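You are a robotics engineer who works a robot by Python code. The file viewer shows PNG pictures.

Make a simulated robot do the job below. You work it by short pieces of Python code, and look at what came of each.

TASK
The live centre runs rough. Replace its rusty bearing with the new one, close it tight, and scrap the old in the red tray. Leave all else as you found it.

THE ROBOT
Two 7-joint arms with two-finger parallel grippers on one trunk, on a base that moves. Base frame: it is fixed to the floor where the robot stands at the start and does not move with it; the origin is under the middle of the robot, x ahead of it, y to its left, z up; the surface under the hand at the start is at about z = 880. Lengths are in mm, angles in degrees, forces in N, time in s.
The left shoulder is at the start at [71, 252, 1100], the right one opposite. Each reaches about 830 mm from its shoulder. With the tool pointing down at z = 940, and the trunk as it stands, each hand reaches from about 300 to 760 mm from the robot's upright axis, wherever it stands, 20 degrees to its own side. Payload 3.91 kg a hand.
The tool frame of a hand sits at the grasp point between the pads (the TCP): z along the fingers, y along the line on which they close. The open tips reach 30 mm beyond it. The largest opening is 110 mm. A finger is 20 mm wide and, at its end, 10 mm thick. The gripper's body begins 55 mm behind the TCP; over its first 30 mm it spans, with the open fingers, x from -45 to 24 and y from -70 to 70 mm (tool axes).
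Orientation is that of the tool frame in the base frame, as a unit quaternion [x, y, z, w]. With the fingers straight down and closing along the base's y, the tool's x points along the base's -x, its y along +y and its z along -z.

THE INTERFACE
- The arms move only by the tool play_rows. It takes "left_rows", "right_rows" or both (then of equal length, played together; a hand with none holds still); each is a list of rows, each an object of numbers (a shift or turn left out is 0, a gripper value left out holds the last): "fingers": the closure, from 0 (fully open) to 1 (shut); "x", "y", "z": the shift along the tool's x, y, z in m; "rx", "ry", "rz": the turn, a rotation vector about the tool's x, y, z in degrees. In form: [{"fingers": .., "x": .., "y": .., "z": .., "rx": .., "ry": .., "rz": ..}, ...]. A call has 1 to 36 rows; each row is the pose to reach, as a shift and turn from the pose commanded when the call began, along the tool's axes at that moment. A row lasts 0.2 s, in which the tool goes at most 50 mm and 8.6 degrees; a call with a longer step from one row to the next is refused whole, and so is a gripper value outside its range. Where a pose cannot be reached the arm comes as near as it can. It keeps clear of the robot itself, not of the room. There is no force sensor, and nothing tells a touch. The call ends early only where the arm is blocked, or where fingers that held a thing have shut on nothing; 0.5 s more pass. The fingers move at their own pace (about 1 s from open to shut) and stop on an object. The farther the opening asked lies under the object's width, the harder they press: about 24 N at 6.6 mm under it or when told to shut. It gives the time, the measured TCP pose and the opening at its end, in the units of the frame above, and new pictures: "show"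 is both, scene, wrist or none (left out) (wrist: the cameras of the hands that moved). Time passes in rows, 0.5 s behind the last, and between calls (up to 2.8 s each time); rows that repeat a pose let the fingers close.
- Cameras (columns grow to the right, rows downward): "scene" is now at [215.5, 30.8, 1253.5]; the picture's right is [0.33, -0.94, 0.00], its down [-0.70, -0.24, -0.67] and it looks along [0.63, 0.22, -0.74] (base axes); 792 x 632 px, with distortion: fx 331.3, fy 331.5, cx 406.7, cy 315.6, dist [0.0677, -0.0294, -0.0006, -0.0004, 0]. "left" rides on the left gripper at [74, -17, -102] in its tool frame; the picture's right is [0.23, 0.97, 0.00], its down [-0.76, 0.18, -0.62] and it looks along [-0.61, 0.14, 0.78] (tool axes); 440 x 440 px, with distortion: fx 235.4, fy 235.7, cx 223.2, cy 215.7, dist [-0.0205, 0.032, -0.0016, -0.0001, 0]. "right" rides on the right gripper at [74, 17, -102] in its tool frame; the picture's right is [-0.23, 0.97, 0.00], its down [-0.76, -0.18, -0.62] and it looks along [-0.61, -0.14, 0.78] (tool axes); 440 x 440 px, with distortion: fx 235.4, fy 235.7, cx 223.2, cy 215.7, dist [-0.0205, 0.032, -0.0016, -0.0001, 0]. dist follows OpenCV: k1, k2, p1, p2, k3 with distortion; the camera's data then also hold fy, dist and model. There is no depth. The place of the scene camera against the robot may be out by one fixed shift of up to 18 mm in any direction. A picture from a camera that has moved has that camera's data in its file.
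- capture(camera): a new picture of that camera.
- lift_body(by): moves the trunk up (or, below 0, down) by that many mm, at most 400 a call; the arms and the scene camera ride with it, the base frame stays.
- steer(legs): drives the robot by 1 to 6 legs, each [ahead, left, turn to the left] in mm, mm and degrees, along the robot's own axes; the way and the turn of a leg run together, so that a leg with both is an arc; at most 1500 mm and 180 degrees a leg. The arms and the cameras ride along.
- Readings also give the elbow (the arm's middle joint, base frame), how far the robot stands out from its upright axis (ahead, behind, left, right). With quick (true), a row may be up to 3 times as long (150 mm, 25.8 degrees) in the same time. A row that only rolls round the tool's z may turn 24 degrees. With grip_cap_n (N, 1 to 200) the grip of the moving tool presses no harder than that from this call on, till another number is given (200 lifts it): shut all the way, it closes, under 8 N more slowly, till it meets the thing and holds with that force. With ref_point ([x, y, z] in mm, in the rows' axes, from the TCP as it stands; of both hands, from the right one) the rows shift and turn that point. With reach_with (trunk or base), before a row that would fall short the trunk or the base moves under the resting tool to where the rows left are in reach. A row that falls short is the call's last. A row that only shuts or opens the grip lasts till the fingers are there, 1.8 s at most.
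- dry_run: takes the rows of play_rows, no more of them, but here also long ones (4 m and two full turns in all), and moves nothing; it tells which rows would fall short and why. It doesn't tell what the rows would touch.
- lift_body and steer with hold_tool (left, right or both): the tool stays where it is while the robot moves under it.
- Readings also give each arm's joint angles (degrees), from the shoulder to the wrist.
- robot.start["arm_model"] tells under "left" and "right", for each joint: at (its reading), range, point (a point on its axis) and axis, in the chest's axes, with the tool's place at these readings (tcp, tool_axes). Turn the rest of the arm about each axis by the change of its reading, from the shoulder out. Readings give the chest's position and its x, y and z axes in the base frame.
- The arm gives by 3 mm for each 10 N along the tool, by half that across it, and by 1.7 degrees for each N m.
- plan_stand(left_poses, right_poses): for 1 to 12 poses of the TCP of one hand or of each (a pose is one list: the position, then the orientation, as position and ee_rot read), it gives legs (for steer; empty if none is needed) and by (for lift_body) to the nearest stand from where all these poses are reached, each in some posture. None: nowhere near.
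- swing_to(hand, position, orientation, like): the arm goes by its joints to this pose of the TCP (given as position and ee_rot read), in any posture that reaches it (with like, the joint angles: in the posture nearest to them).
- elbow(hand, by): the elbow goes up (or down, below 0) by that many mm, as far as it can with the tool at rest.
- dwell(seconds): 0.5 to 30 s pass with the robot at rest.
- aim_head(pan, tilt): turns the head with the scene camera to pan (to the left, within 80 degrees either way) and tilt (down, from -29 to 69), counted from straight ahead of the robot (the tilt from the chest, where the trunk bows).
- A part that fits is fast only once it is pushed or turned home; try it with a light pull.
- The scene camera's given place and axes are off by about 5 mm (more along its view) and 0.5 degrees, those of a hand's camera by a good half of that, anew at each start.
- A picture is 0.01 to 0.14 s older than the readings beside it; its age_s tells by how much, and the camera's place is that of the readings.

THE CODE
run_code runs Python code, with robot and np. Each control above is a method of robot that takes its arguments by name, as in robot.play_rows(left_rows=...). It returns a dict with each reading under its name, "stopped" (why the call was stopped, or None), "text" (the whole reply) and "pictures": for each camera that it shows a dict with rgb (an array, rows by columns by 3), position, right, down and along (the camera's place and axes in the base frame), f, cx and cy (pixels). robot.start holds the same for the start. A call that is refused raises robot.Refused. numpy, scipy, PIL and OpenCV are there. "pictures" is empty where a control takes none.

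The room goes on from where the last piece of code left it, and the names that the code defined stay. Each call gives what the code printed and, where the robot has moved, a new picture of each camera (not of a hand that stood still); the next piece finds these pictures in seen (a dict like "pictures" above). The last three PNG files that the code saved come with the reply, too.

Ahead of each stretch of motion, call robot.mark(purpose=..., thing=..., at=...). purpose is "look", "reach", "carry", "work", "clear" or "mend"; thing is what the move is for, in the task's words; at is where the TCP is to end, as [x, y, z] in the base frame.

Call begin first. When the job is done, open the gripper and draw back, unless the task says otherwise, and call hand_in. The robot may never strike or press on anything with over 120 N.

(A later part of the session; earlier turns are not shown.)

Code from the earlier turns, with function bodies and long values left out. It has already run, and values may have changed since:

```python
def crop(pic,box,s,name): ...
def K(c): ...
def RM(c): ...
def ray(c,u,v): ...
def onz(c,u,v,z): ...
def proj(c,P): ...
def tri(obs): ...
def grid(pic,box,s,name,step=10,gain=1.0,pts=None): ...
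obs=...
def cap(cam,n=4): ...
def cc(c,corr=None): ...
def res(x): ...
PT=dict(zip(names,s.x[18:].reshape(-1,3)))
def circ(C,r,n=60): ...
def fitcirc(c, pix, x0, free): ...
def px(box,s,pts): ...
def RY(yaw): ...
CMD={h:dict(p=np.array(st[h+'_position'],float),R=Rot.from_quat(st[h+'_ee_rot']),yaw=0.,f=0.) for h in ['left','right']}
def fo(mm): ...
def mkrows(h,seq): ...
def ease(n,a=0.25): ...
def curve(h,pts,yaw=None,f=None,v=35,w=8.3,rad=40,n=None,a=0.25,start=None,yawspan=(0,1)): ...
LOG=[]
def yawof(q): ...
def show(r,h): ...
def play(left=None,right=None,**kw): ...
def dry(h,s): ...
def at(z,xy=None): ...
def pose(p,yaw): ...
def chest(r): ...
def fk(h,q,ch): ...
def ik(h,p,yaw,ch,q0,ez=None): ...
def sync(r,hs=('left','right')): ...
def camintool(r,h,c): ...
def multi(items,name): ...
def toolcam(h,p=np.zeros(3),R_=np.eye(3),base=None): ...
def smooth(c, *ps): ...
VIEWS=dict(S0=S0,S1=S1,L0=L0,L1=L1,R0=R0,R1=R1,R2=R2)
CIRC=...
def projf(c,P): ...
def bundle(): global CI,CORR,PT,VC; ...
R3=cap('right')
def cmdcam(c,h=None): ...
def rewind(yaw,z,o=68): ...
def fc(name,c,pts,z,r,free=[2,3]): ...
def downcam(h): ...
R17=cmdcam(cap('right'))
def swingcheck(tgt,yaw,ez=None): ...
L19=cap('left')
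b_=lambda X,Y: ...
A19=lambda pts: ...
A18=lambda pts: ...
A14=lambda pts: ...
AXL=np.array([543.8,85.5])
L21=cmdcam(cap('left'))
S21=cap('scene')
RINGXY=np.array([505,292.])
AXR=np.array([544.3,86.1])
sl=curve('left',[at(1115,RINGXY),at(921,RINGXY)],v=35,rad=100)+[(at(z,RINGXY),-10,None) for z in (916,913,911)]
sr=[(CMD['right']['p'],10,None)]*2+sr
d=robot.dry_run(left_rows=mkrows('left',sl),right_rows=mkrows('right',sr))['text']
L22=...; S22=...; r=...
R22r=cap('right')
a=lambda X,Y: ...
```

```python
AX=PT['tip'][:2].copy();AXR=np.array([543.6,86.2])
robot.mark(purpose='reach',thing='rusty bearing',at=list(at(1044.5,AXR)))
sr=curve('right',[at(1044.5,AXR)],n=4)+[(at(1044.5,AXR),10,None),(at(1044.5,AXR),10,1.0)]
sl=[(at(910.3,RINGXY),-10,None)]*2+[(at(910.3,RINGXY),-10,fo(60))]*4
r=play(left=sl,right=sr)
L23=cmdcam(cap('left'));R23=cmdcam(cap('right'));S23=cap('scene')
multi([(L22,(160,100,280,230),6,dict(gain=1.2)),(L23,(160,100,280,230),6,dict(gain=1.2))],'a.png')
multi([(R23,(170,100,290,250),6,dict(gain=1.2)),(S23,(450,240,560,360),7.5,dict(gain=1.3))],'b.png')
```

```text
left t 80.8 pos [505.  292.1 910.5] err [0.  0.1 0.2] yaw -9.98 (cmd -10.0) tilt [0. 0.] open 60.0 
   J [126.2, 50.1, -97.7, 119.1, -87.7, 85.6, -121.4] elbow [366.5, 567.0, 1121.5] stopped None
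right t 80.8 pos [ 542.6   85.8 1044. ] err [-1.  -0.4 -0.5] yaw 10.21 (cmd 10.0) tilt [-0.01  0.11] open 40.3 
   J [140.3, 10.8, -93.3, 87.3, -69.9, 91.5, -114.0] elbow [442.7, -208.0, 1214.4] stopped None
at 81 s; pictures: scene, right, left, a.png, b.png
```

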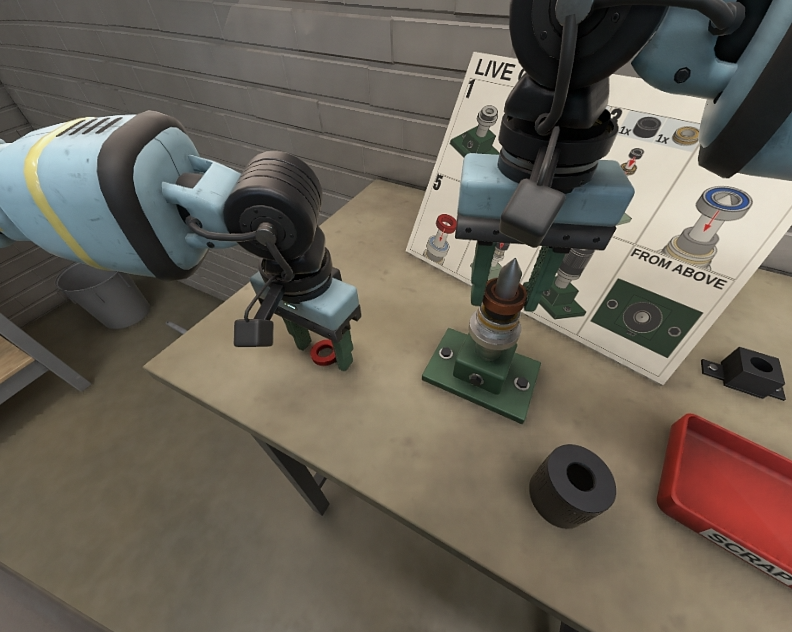

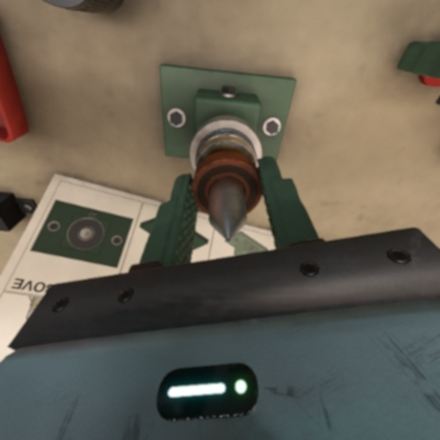

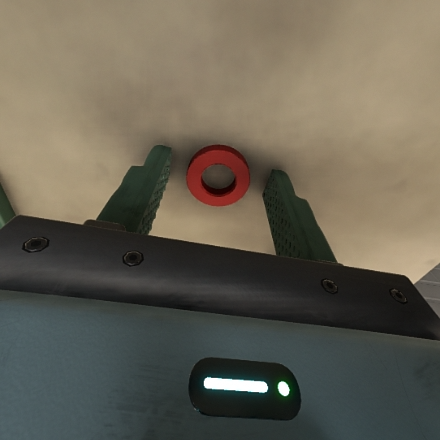

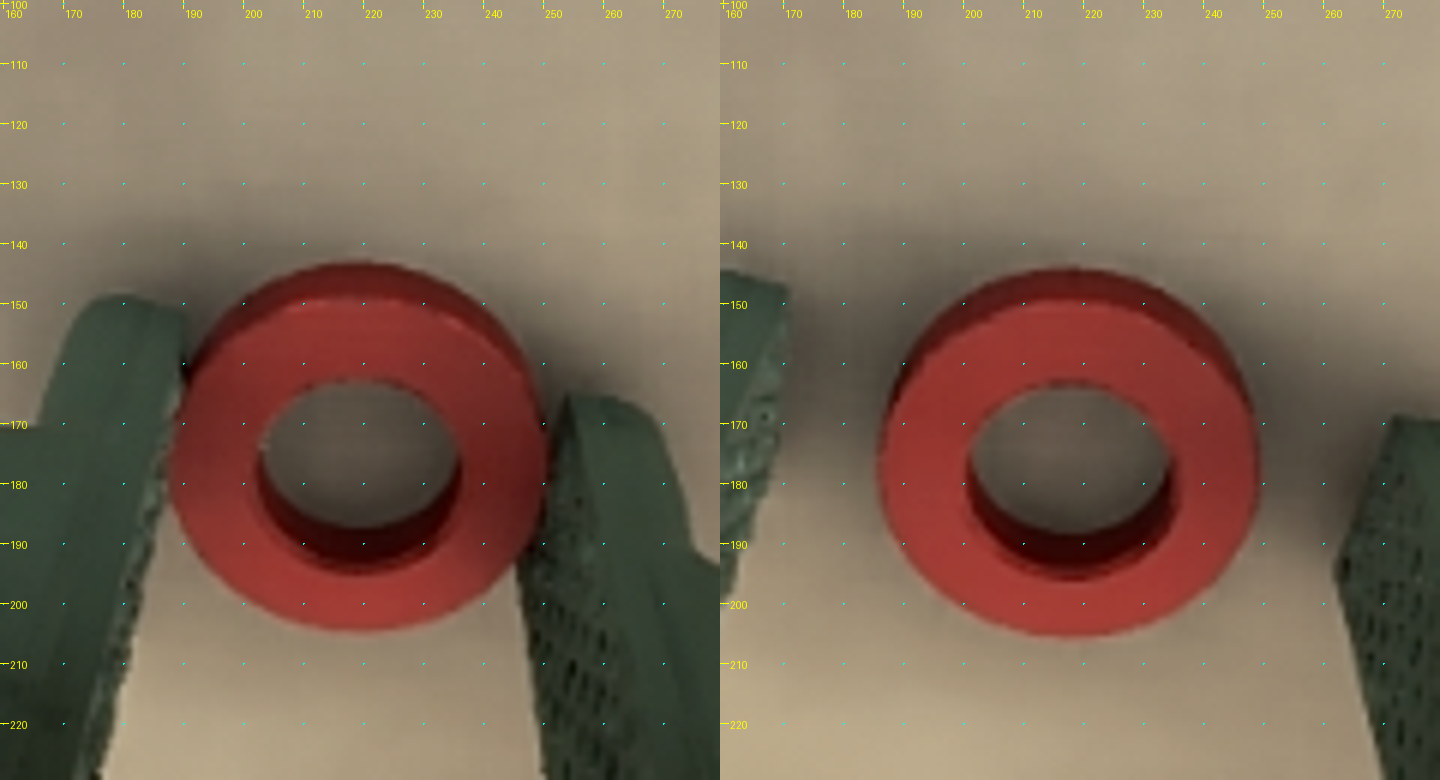

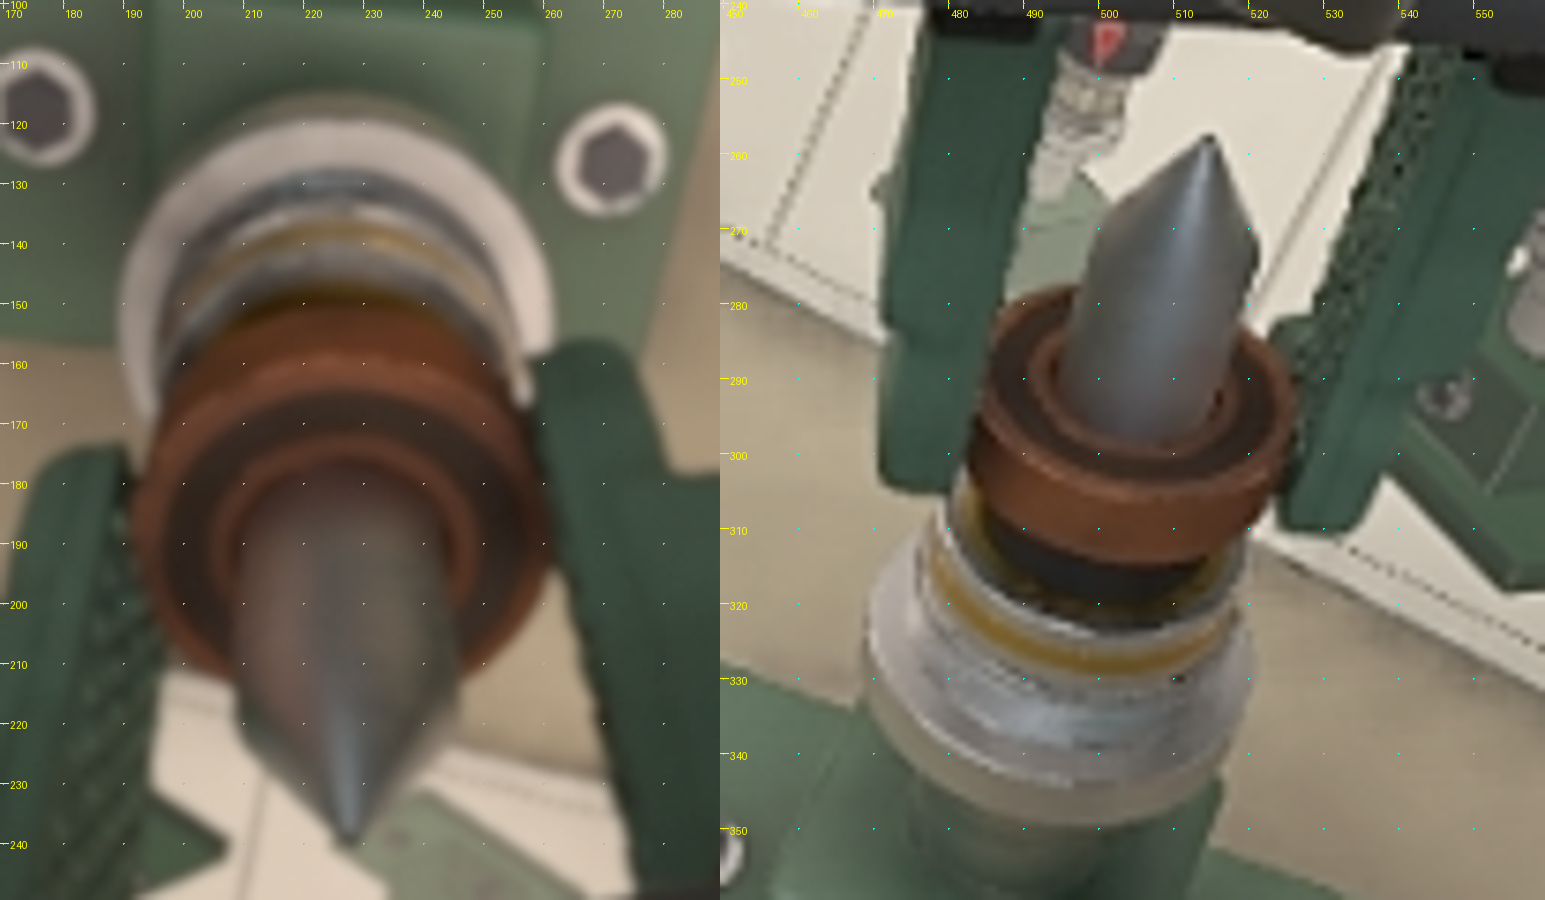

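```python
NEW=PT['bear'][:2].copy()
robot.mark(purpose='carry',thing='rusty bearing',at=[483,-182,914])
sl=curve('left',[at(950,RINGXY),at(950,NEW),at(928,NEW)],f=fo(62),v=25,rad=22)
sr=curve('right',[at(1116,AXR)],n=max(len(sl),10))
sl=curve('left',[at(950,RINGXY),at(950,NEW),at(928,NEW)],f=None,n=len(sr),rad=22)
r=play(left=sl,right=sr)
L24=cmdcam(cap('left'));R24=cmdcam(cap('right'));S24=cap('scene')
grid(L24,(160,100,280,230),8,'a.png',gain=1.2,pts=proj(L24,circ(at(892,NEW),21)))
multi([(R24,(170,80,290,230),6,dict(gain=1.2)),(S24,(450,210,570,360),6,dict(gain=1.3))],'b.png')
print([onz(R17,u,v,905) for u,v in [(158,72),(275,101),(248,182),(152,159)]])
```

```text
left t 83.3 pos [587.8 361.1 926.4] err [-0.04 -0.57 -1.6 ] yaw -9.98 (cmd -10.0) tilt [0. 0.] open 60.0 
   J [126.8, 50.9, -96.6, 99.6, -85.8, 88.2, -141.7] elbow [358.3, 569.9, 1123.1] stopped None
right t 83.3 pos [ 544.7   87.1 1115.8] err [ 1.1  0.9 -0.2] yaw 10.33 (cmd 10.0) tilt [-0.12  0.1 ] open 40.2 
   J [145.4, 8.9, -88.8, 79.7, -65.7, 99.2, -117.1] elbow [428.3, -193.4, 1246.4] stopped None
[array([ 408.43, -231.34,  905.  ]), array([444.74, -99.39, 905.  ]), array([ 553.43, -129.93,  905.  ]), array([ 509.81, -262.68,  905.  ])]
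at 83 s; pictures: scene, right, left, a.png, b.png
```

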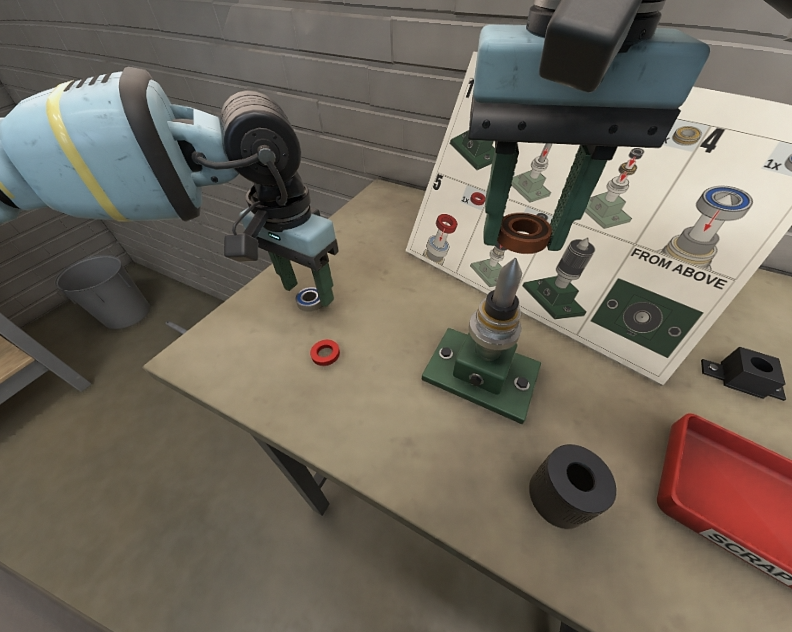

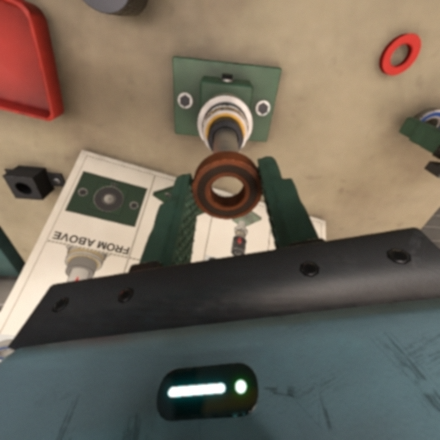

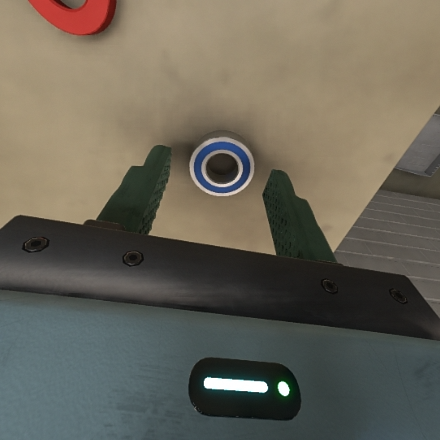

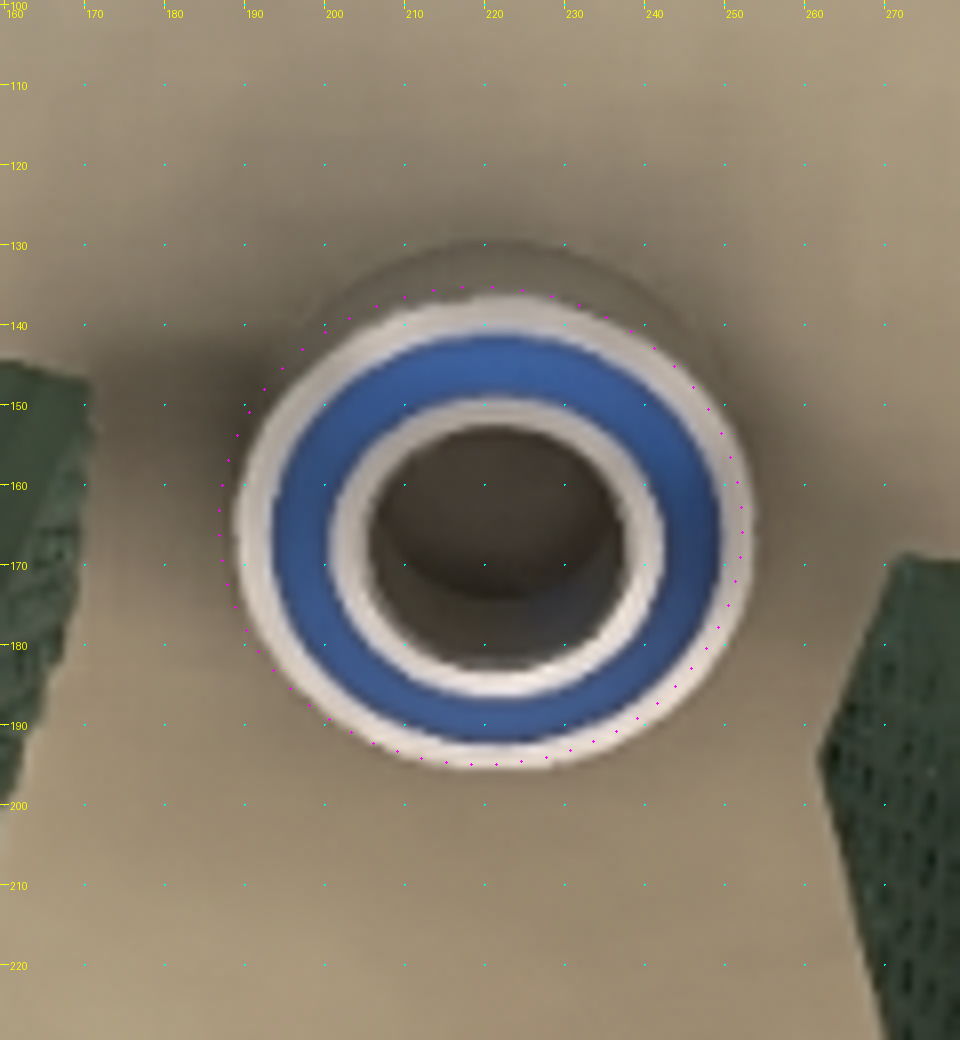

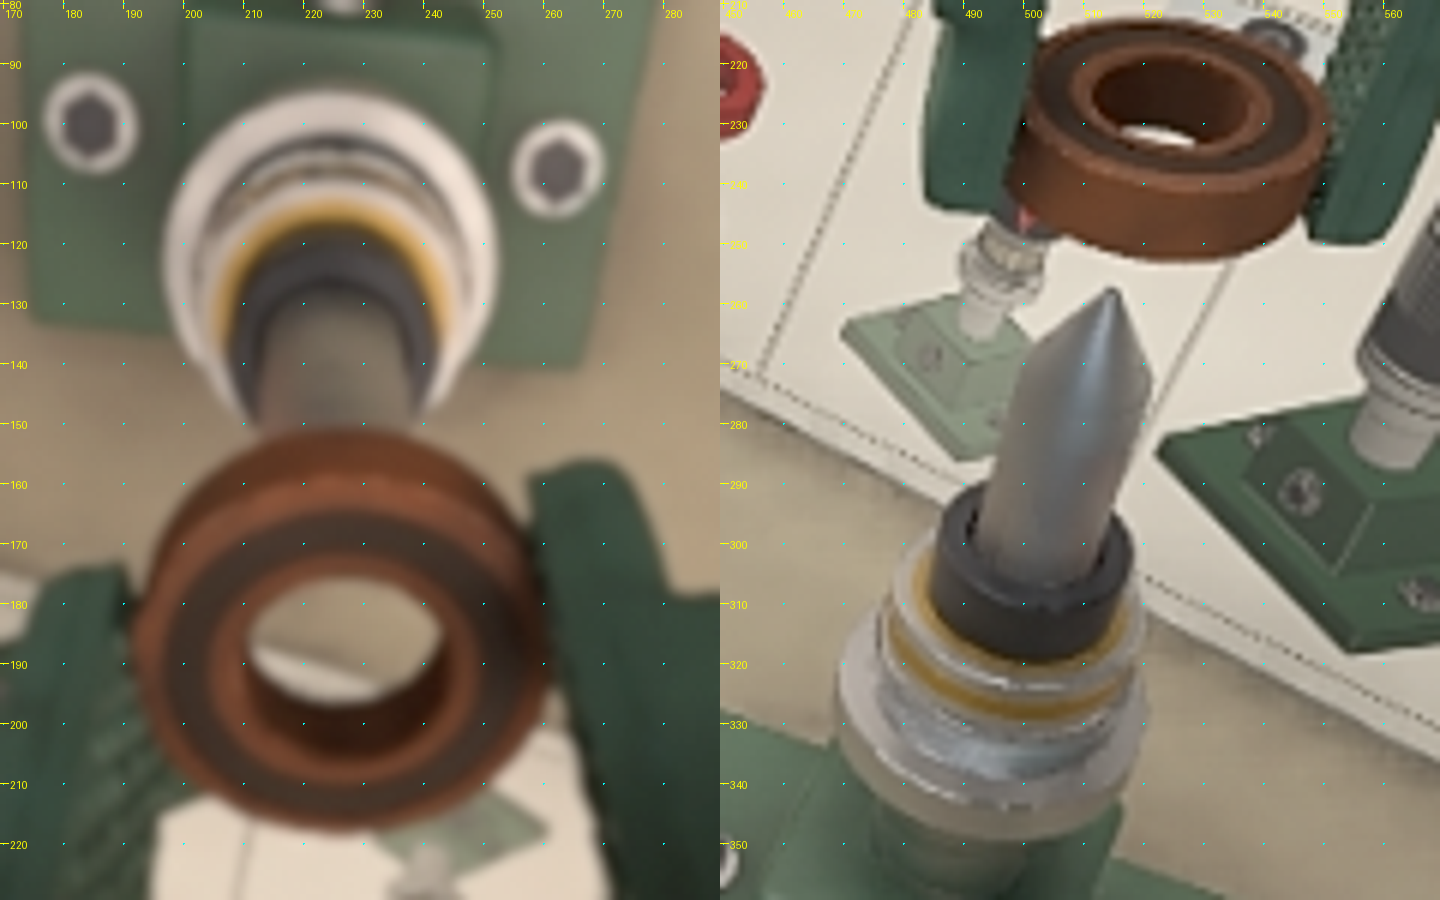

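```python
f,e=fitcirc(L24,px((160,100),8,[(233,530),(495,294),(757,530),(495,770),(310,365),(680,362),(310,700),(680,700)]),[NEW[0],NEW[1],892.5,21],[0,1,3]);print(f,e)
f2,e=fitcirc(L24,px((160,100),8,[(366,548),(496,424),(627,548),(496,672)]),[NEW[0],NEW[1],892.5,21],[0,1,3]);print(f2,e)
NEW=f[:2].copy()
TRAY=np.array([479,-181.])
sr=curve('right',[at(1116,TRAY),at(925,TRAY)],yaw=0,v=38,rad=110,yawspan=(0,.7))+[(at(z,TRAY),0,None) for z in (919,915.5,913.5)]
n=len(sr)
sl=curve('left',[at(912,NEW)],n=5)+[(at(912,NEW),-10,None)]*2
sl+=[(at(912,NEW),-10,1.0)]*(n-len(sl))
d=robot.dry_run(left_rows=mkrows('left',sl),right_rows=mkrows('right',sr))['text'];print(d)
if 'every row' in d:
    robot.mark(purpose='carry',thing='rusty bearing',at=list(at(913.5,TRAY)))
    r=play(left=sl,right=sr)
    L25=cmdcam(cap('left'));R25=cmdcam(cap('right'));S25=cap('scene')
    grid(L25,(160,110,280,240),8,'a.png',gain=1.2,pts=proj(L25,circ(at(892.5,NEW),21)))
```

```text
[588.05 362.84 892.5   20.96] [ 0.06 -0.03  0.01 -0.   -0.09  0.08  0.02 -0.06]
[588.17 362.92 892.5   10.74] [-0.24  0.26 -0.24  0.23]
every row is in reach
left t 87.1 pos [587.  364.8 911.6] err [-1.05  1.96 -0.4 ] yaw -9.98 (cmd -10.0) tilt [-0.01 -0.11] open 41.0 
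   J [125.2, 51.4, -97.0, 99.8, -87.1, 86.6, -141.9] elbow [359.9, 571.2, 1115.0] stopped None
right t 87.1 pos [ 478.7 -181.8  913.7] err [-0.3 -0.8  0.2] yaw -0.00 (cmd 0.0) tilt [-0.11  0.  ] open 40.2 
   J [129.7, 59.9, -100.7, 125.0, -87.1, 85.3, -115.4] elbow [318.5, -446.1, 1126.7] stopped None
at 87 s; pictures: scene, right, left, a.png
```

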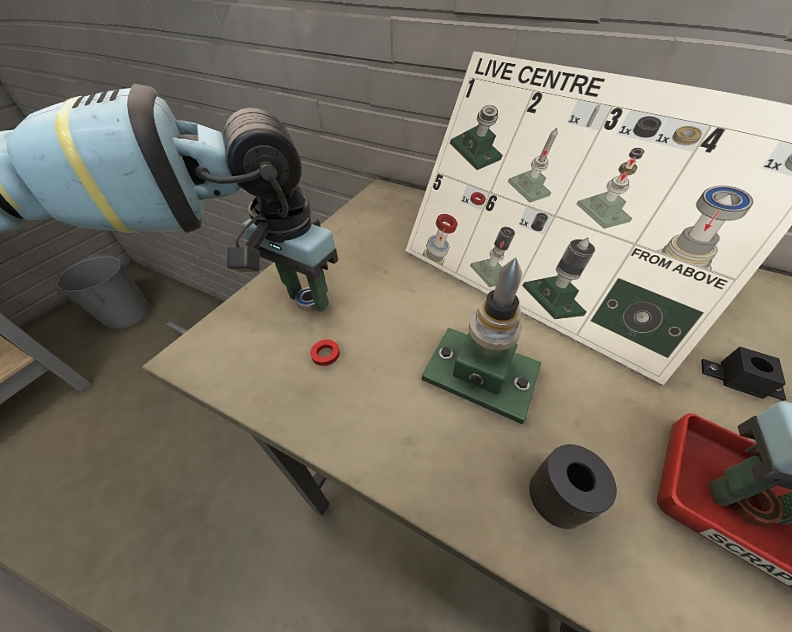

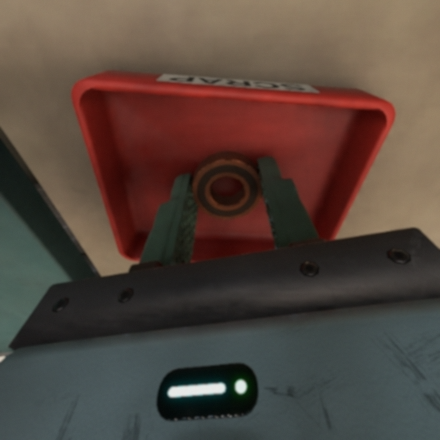

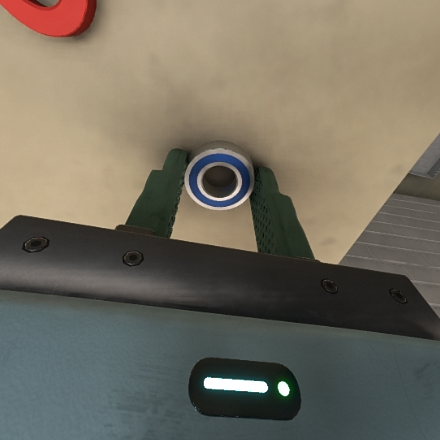

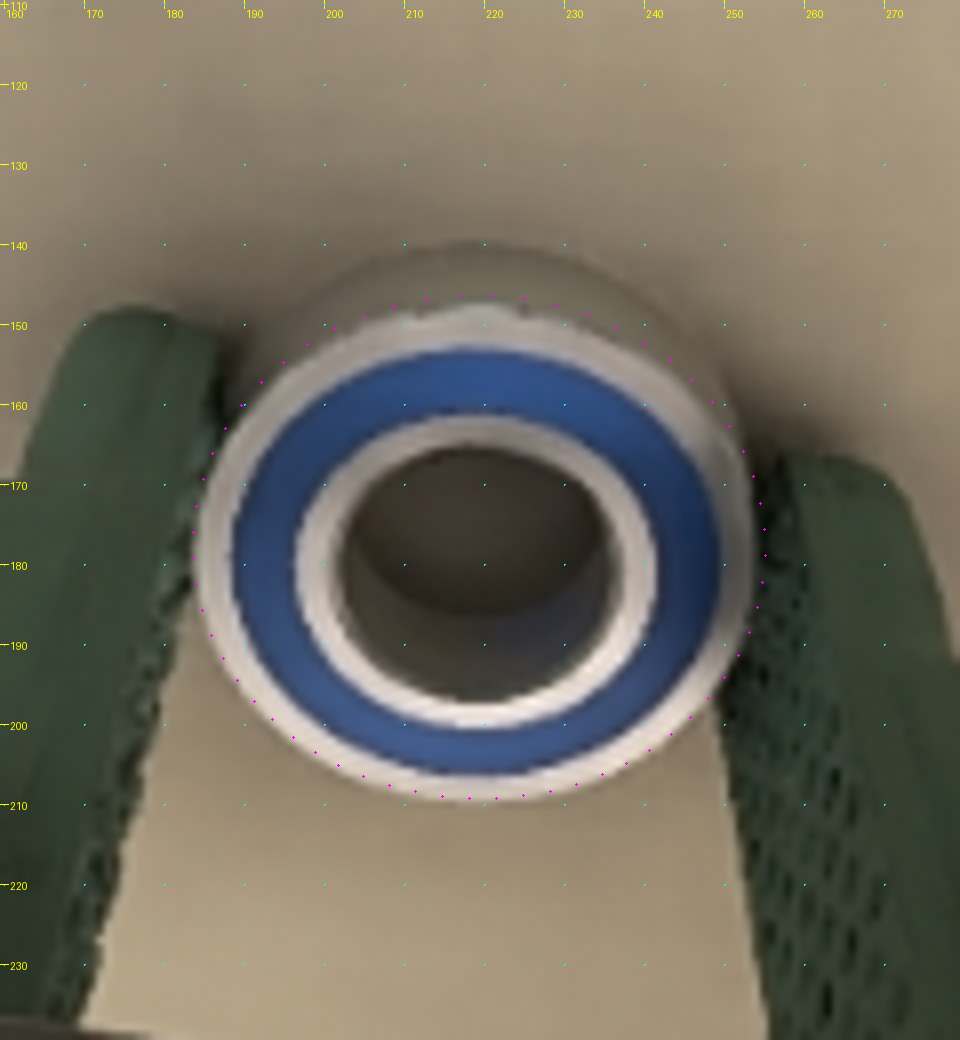

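```python
robot.mark(purpose='carry',thing='new bearing',at=list(at(1046,AXL)))
sl=curve('left',[at(1122,NEW),at(1122,AXL),at(1106,AXL)],v=38,rad=130)
sr=[(at(913.5,TRAY),0,fo(58))]*4
sr+=curve('right',[at(1005,TRAY)],n=7,start=(at(913.5,TRAY),0,0))
sr+=[sr[-1]]*(len(sl)-len(sr))
d=robot.dry_run(left_rows=mkrows('left',sl),right_rows=mkrows('right',sr))['text'];print(d)
if 'every row' in d:
    r=play(left=sl,right=sr)
    L26=cmdcam(cap('left'));R26=cmdcam(cap('right'));S26=cap('scene')
    multi([(L26,(160,80,280,220),7,dict(gain=1.2,pts=proj(L26,np.r_[circ(at(1106-19.5,AXL),21),circ(at(978.3,AXL),27.5)]))),(S26,(450,210,570,360),6.5,dict(gain=1.3))],'a.png')
```

```text
every row is in reach
left t 90.7 pos [ 544.1   85.  1105.4] err [ 0.3 -0.5 -0.6] yaw -9.98 (cmd -10.0) tilt [-0.01 -0.11] open 41.0 
   J [143.2, 11.4, -87.5, 83.1, -67.7, 99.3, -116.0] elbow [433.8, 369.5, 1234.2] stopped None
right t 90.7 pos [ 480.5 -181.7 1005.2] err [ 1.5 -0.7  0.2] yaw -0.00 (cmd 0.0) tilt [-0.11  0.  ] open 58.0 
   J [138.9, 59.0, -94.9, 122.4, -75.3, 94.5, -116.4] elbow [318.0, -442.6, 1162.8] stopped None
at 91 s; pictures: scene, right, left, a.png
```

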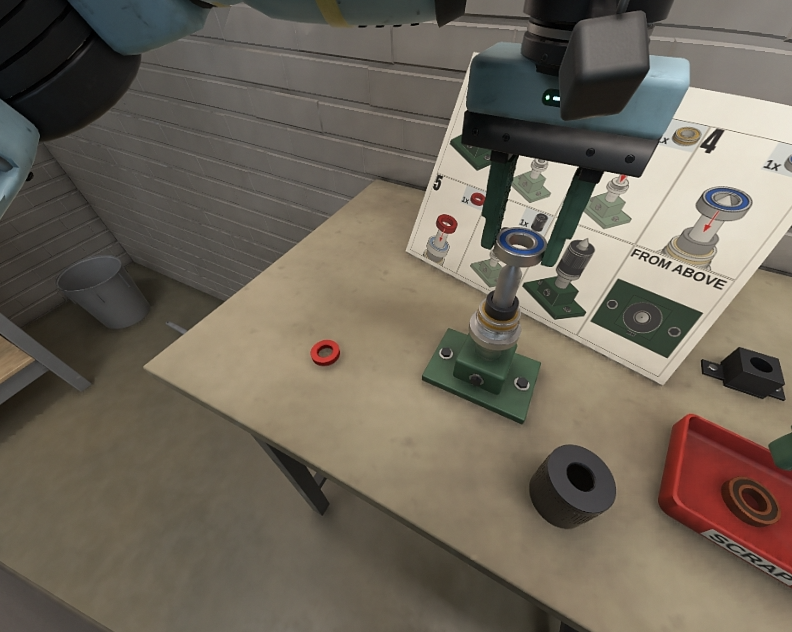

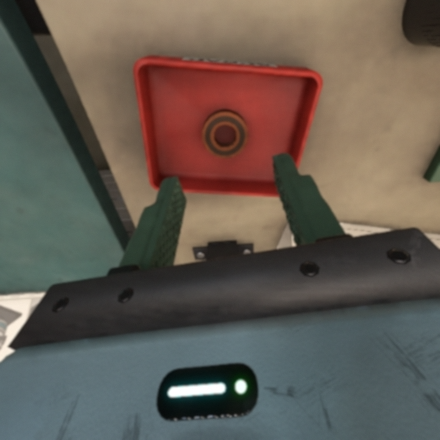

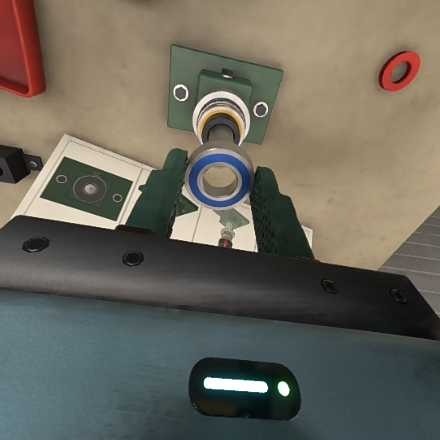

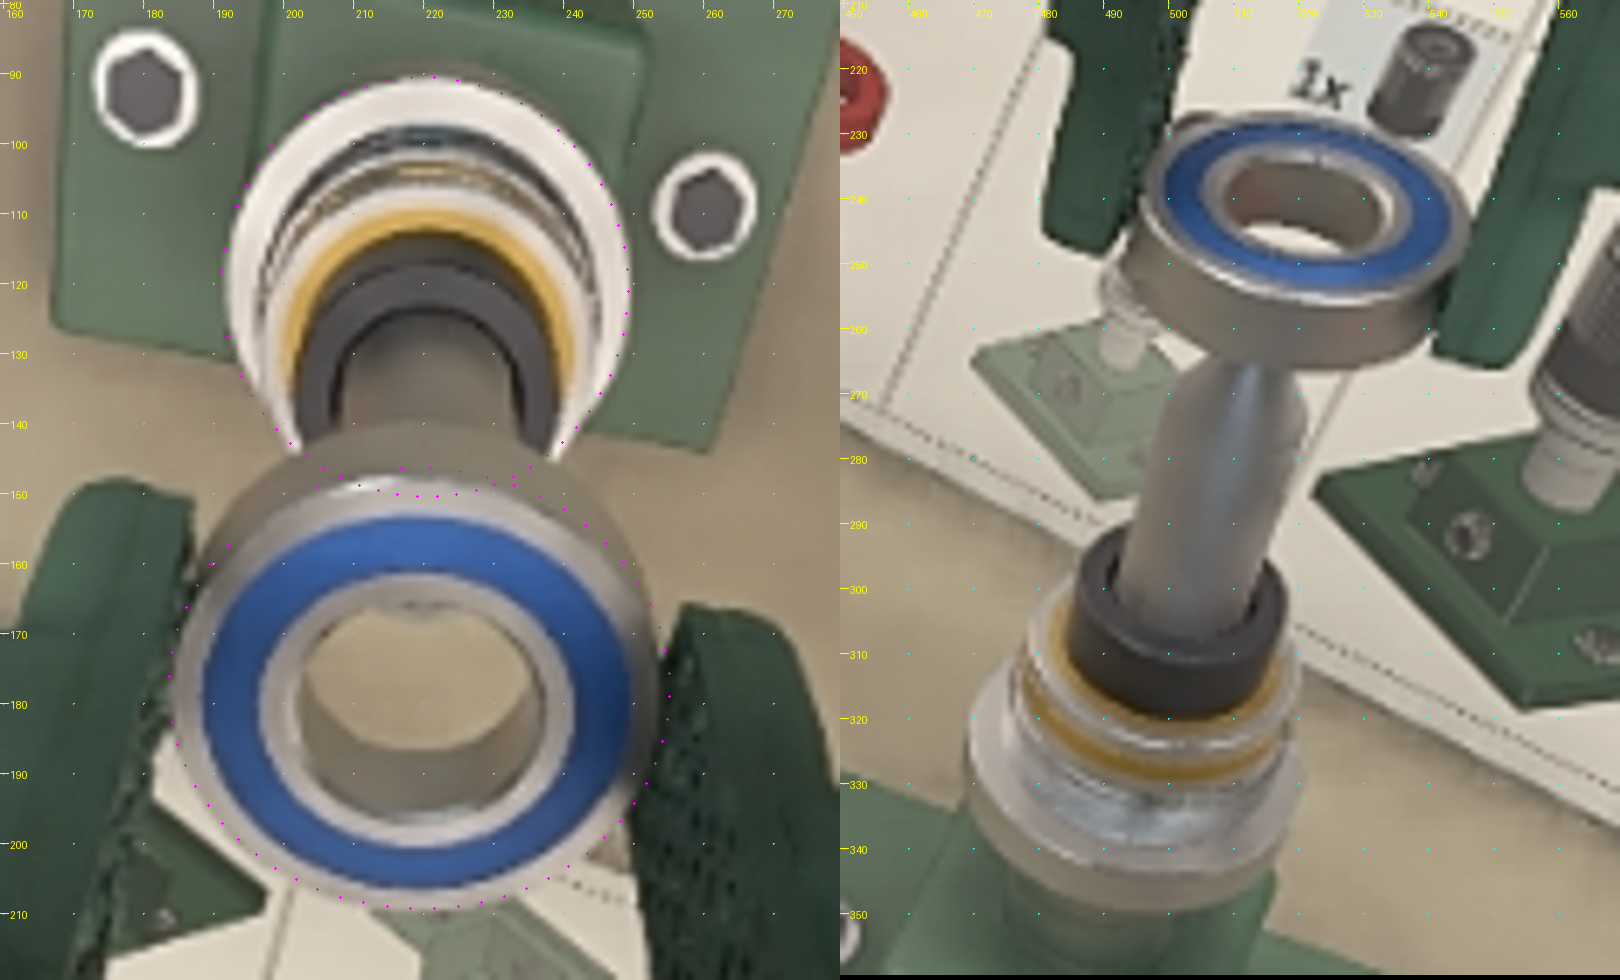

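```python
AXL2=AXL+[0,0.6]
robot.mark(purpose='work',thing='new bearing (seat on the spindle)',at=list(at(1046.8,AXL2)))
r=play(left=[(at(1103,AXL2),-10,None)]+curve('left',[at(1044.3,AXL2)],v=7,start=(at(1103,AXL2),-10,1)))
L27=cmdcam(cap('left'));S27=cap('scene')
multi([(L27,(160,100,280,240),7,dict(gain=1.2)),(S27,(450,240,560,360),8,dict(gain=1.3,pts=proj(VC['S1'],circ(at(1015.1),20.3))))],'a.png')
```

```text
left t 93.2 pos [ 543.3   86.  1047.1] err [-0.5 -0.1  2.8] yaw -9.98 (cmd -10.0) tilt [ 0.1  -0.12] open 41.0 
   J [139.1, 13.0, -91.0, 88.6, -71.3, 93.5, -114.0] elbow [441.3, 377.9, 1206.7] stopped None
at 93 s; pictures: scene, left, a.png
```

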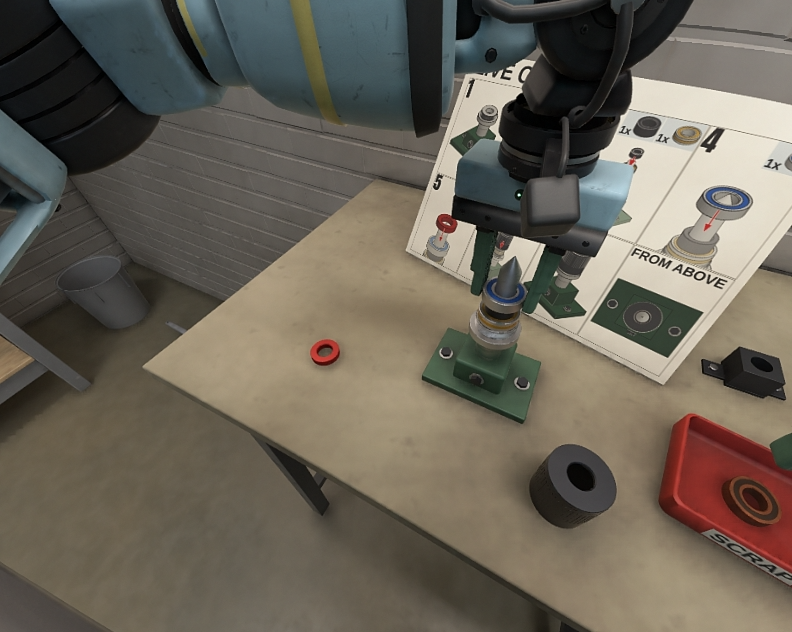

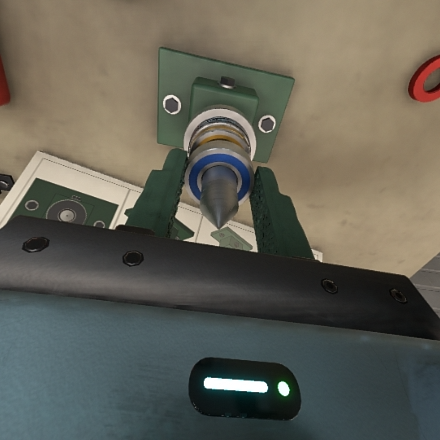

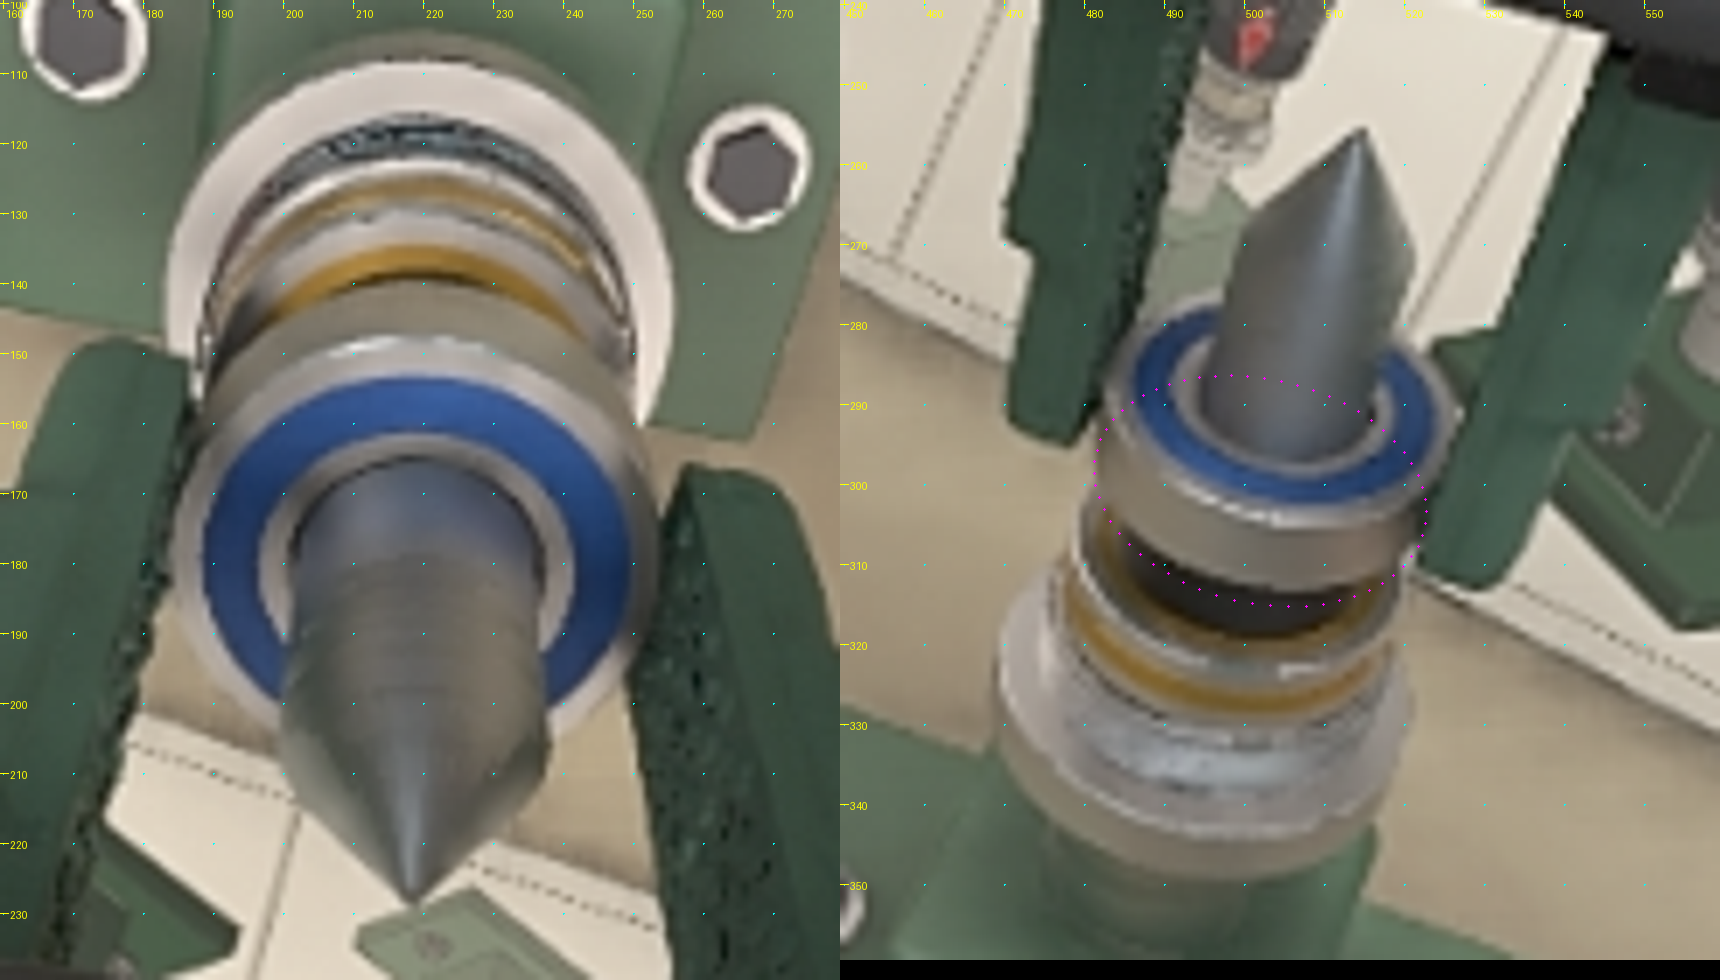

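```python
robot.mark(purpose='clear',thing='new bearing',at=list(at(1118,AXL2)))
r=play(left=[(at(1046.8,AXL2),-10,None),(at(1046.8,AXL2),-10,fo(58))])
RG=RINGXY+[0,-0.6]
robot.mark(purpose='reach',thing='red ring',at=list(at(911.3,RG)))
def curve2(h,pts,rads,**kw):
    # polyline with an own corner radius at each corner
    c=CMD[h];P=[np.array(kw['start'][0] if 'start' in kw else c['p'],float)]+[np.array(q,float) for q in pts];Q=[]
    for i in range(1,len(P)-1):
        a1=P[i-1]-P[i];b1=P[i+1]-P[i];r_=rads[i-1]
        A=P[i]+a1/np.linalg.norm(a1)*r_;B=P[i]+b1/np.linalg.norm(b1)*r_
        Q+=[(1-t)**2*A+2*t*(1-t)*P[i]+t*t*B for t in np.linspace(0,1,12)]
    return curve(h,Q+[P[-1]],rad=0.5,**kw)
s=curve2('left',[at(1128,AXL2),at(1128,RG),at(911.3,RG)],[20,115],v=28)
r=play(left=s)
L28=cmdcam(cap('left'));S28=cap('scene')
multi([(L21,(160,100,280,230),6,dict(gain=1.2)),(L28,(160,100,280,230),6,dict(gain=1.2))],'a.png')
multi([(S22,(450,240,560,360),7.5,dict(gain=1.3)),(S28,(450,240,560,360),7.5,dict(gain=1.3))],'b.png')
```

```text
left t 94.1 pos [ 543.7   86.1 1046.7] err [-0.1  0.  -0.1] yaw -9.98 (cmd -10.0) tilt [ 0.1  -0.12] open 58.0 
   J [139.0, 13.0, -91.0, 88.7, -71.4, 93.5, -114.0] elbow [442.8, 377.6, 1207.3] stopped None
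left t 99.0 pos [503.9 291.4 911.7] err [-1.1  0.   0.4] yaw -9.98 (cmd -10.0) tilt [-0.01 -0.11] open 58.0 
   J [126.9, 50.0, -98.2, 119.3, -87.3, 85.3, -121.2] elbow [363.7, 566.4, 1125.5] stopped None
at 99 s; pictures: scene, left, a.png, b.png
```

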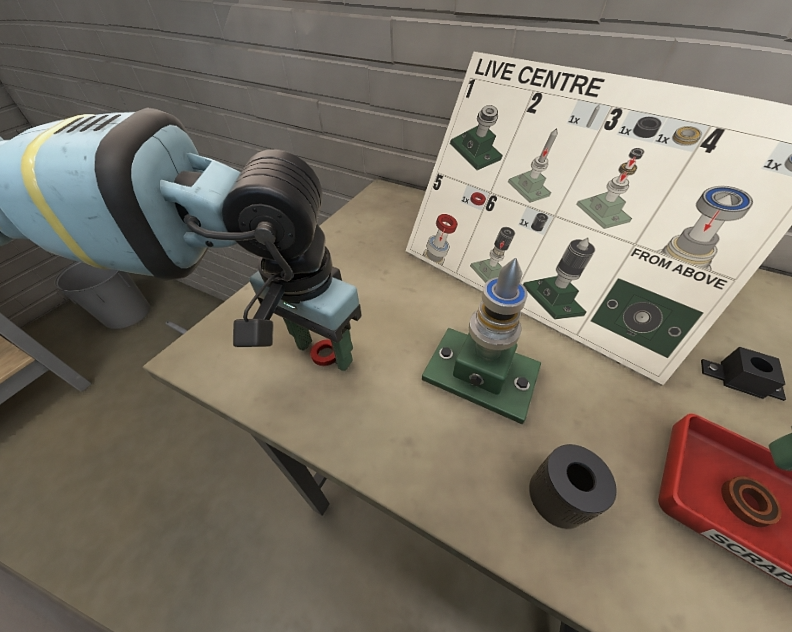

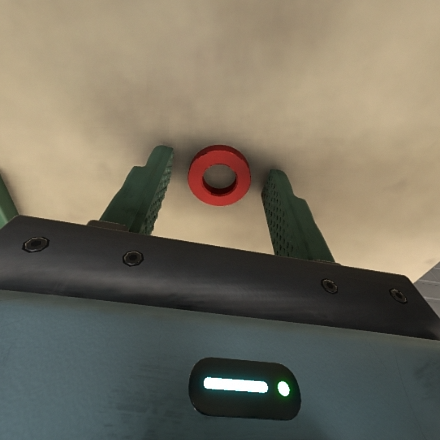

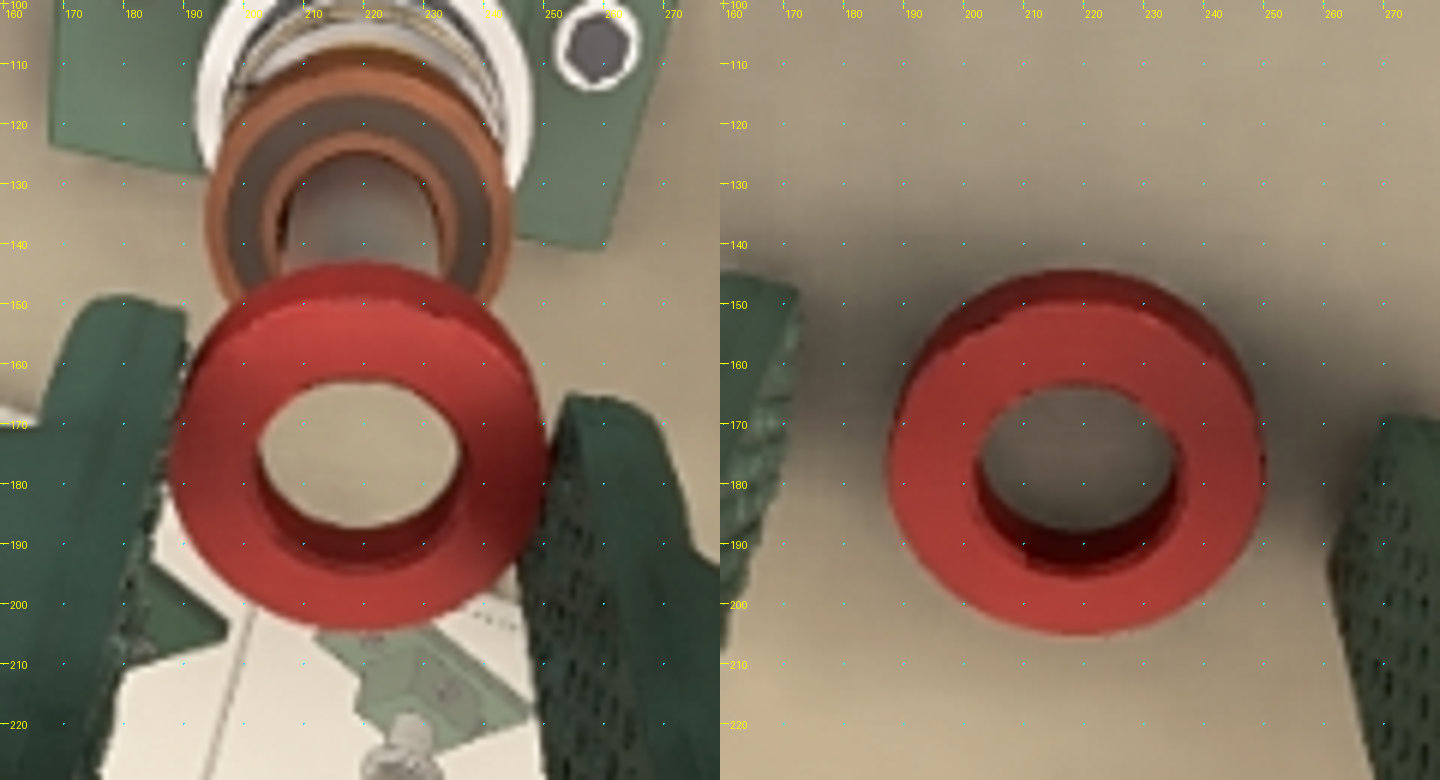

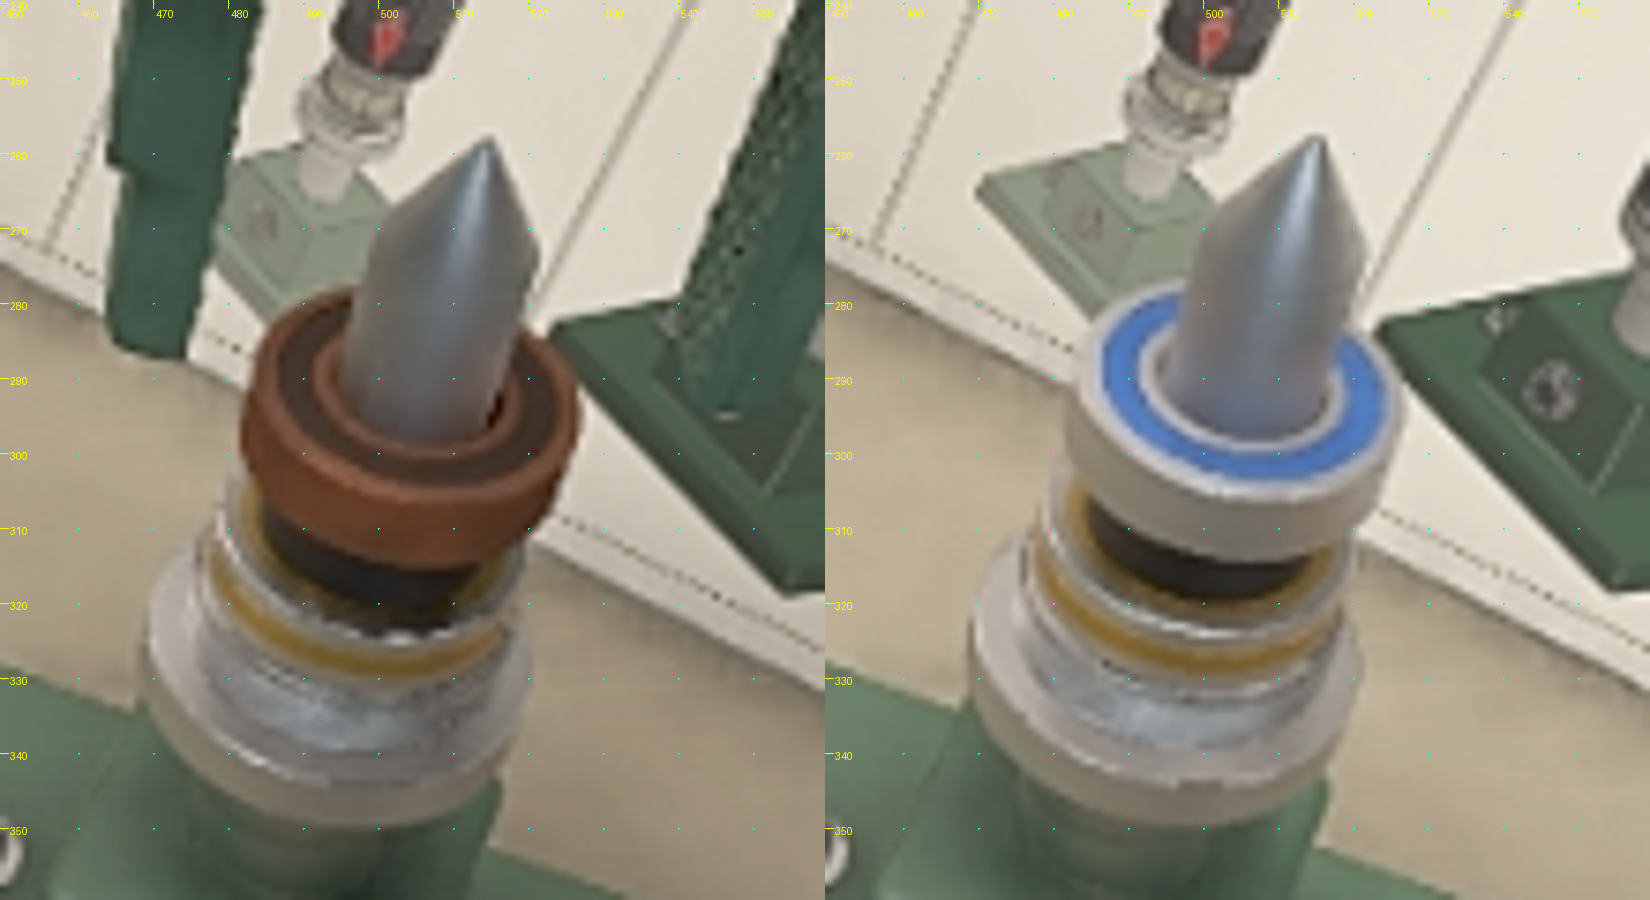

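```python
r=play(left=[(at(911.3,RG),-10,1.0)])
AXL3=AXL+[-0.2,0.2]
robot.mark(purpose='carry',thing='red ring',at=list(at(1058.5,AXL3)))
r=play(left=curve2('left',[at(1122,RG),at(1122,AXL3),at(1106,AXL3)],[115,15],v=35))
L29=cmdcam(cap('left'));S29=cap('scene')
multi([(L29,(160,80,280,220),7,dict(gain=1.2,pts=proj(L29,np.r_[circ(at(1106-21.8,AXL3),19),circ(at(978.3,AXL3),27.5)]))),(S29,(450,210,570,360),6.5,dict(gain=1.3))],'a.png')
```

```text
left t 100.0 pos [504.8 291.6 912.5] err [-0.2  0.2  1.2] yaw -9.98 (cmd -10.0) tilt [-0.01 -0.11] open 36.8 
   J [126.8, 49.9, -98.1, 119.1, -87.4, 85.3, -121.3] elbow [364.4, 567.8, 1127.3] stopped None
left t 103.5 pos [ 544.4   85.8 1105.7] err [ 0.8  0.1 -0.3] yaw -9.98 (cmd -10.0) tilt [-0.01 -0.11] open 36.8 
   J [143.7, 11.6, -88.0, 83.1, -67.3, 99.1, -116.3] elbow [430.4, 364.4, 1235.1] stopped None
at 103 s; pictures: scene, left, a.png
```

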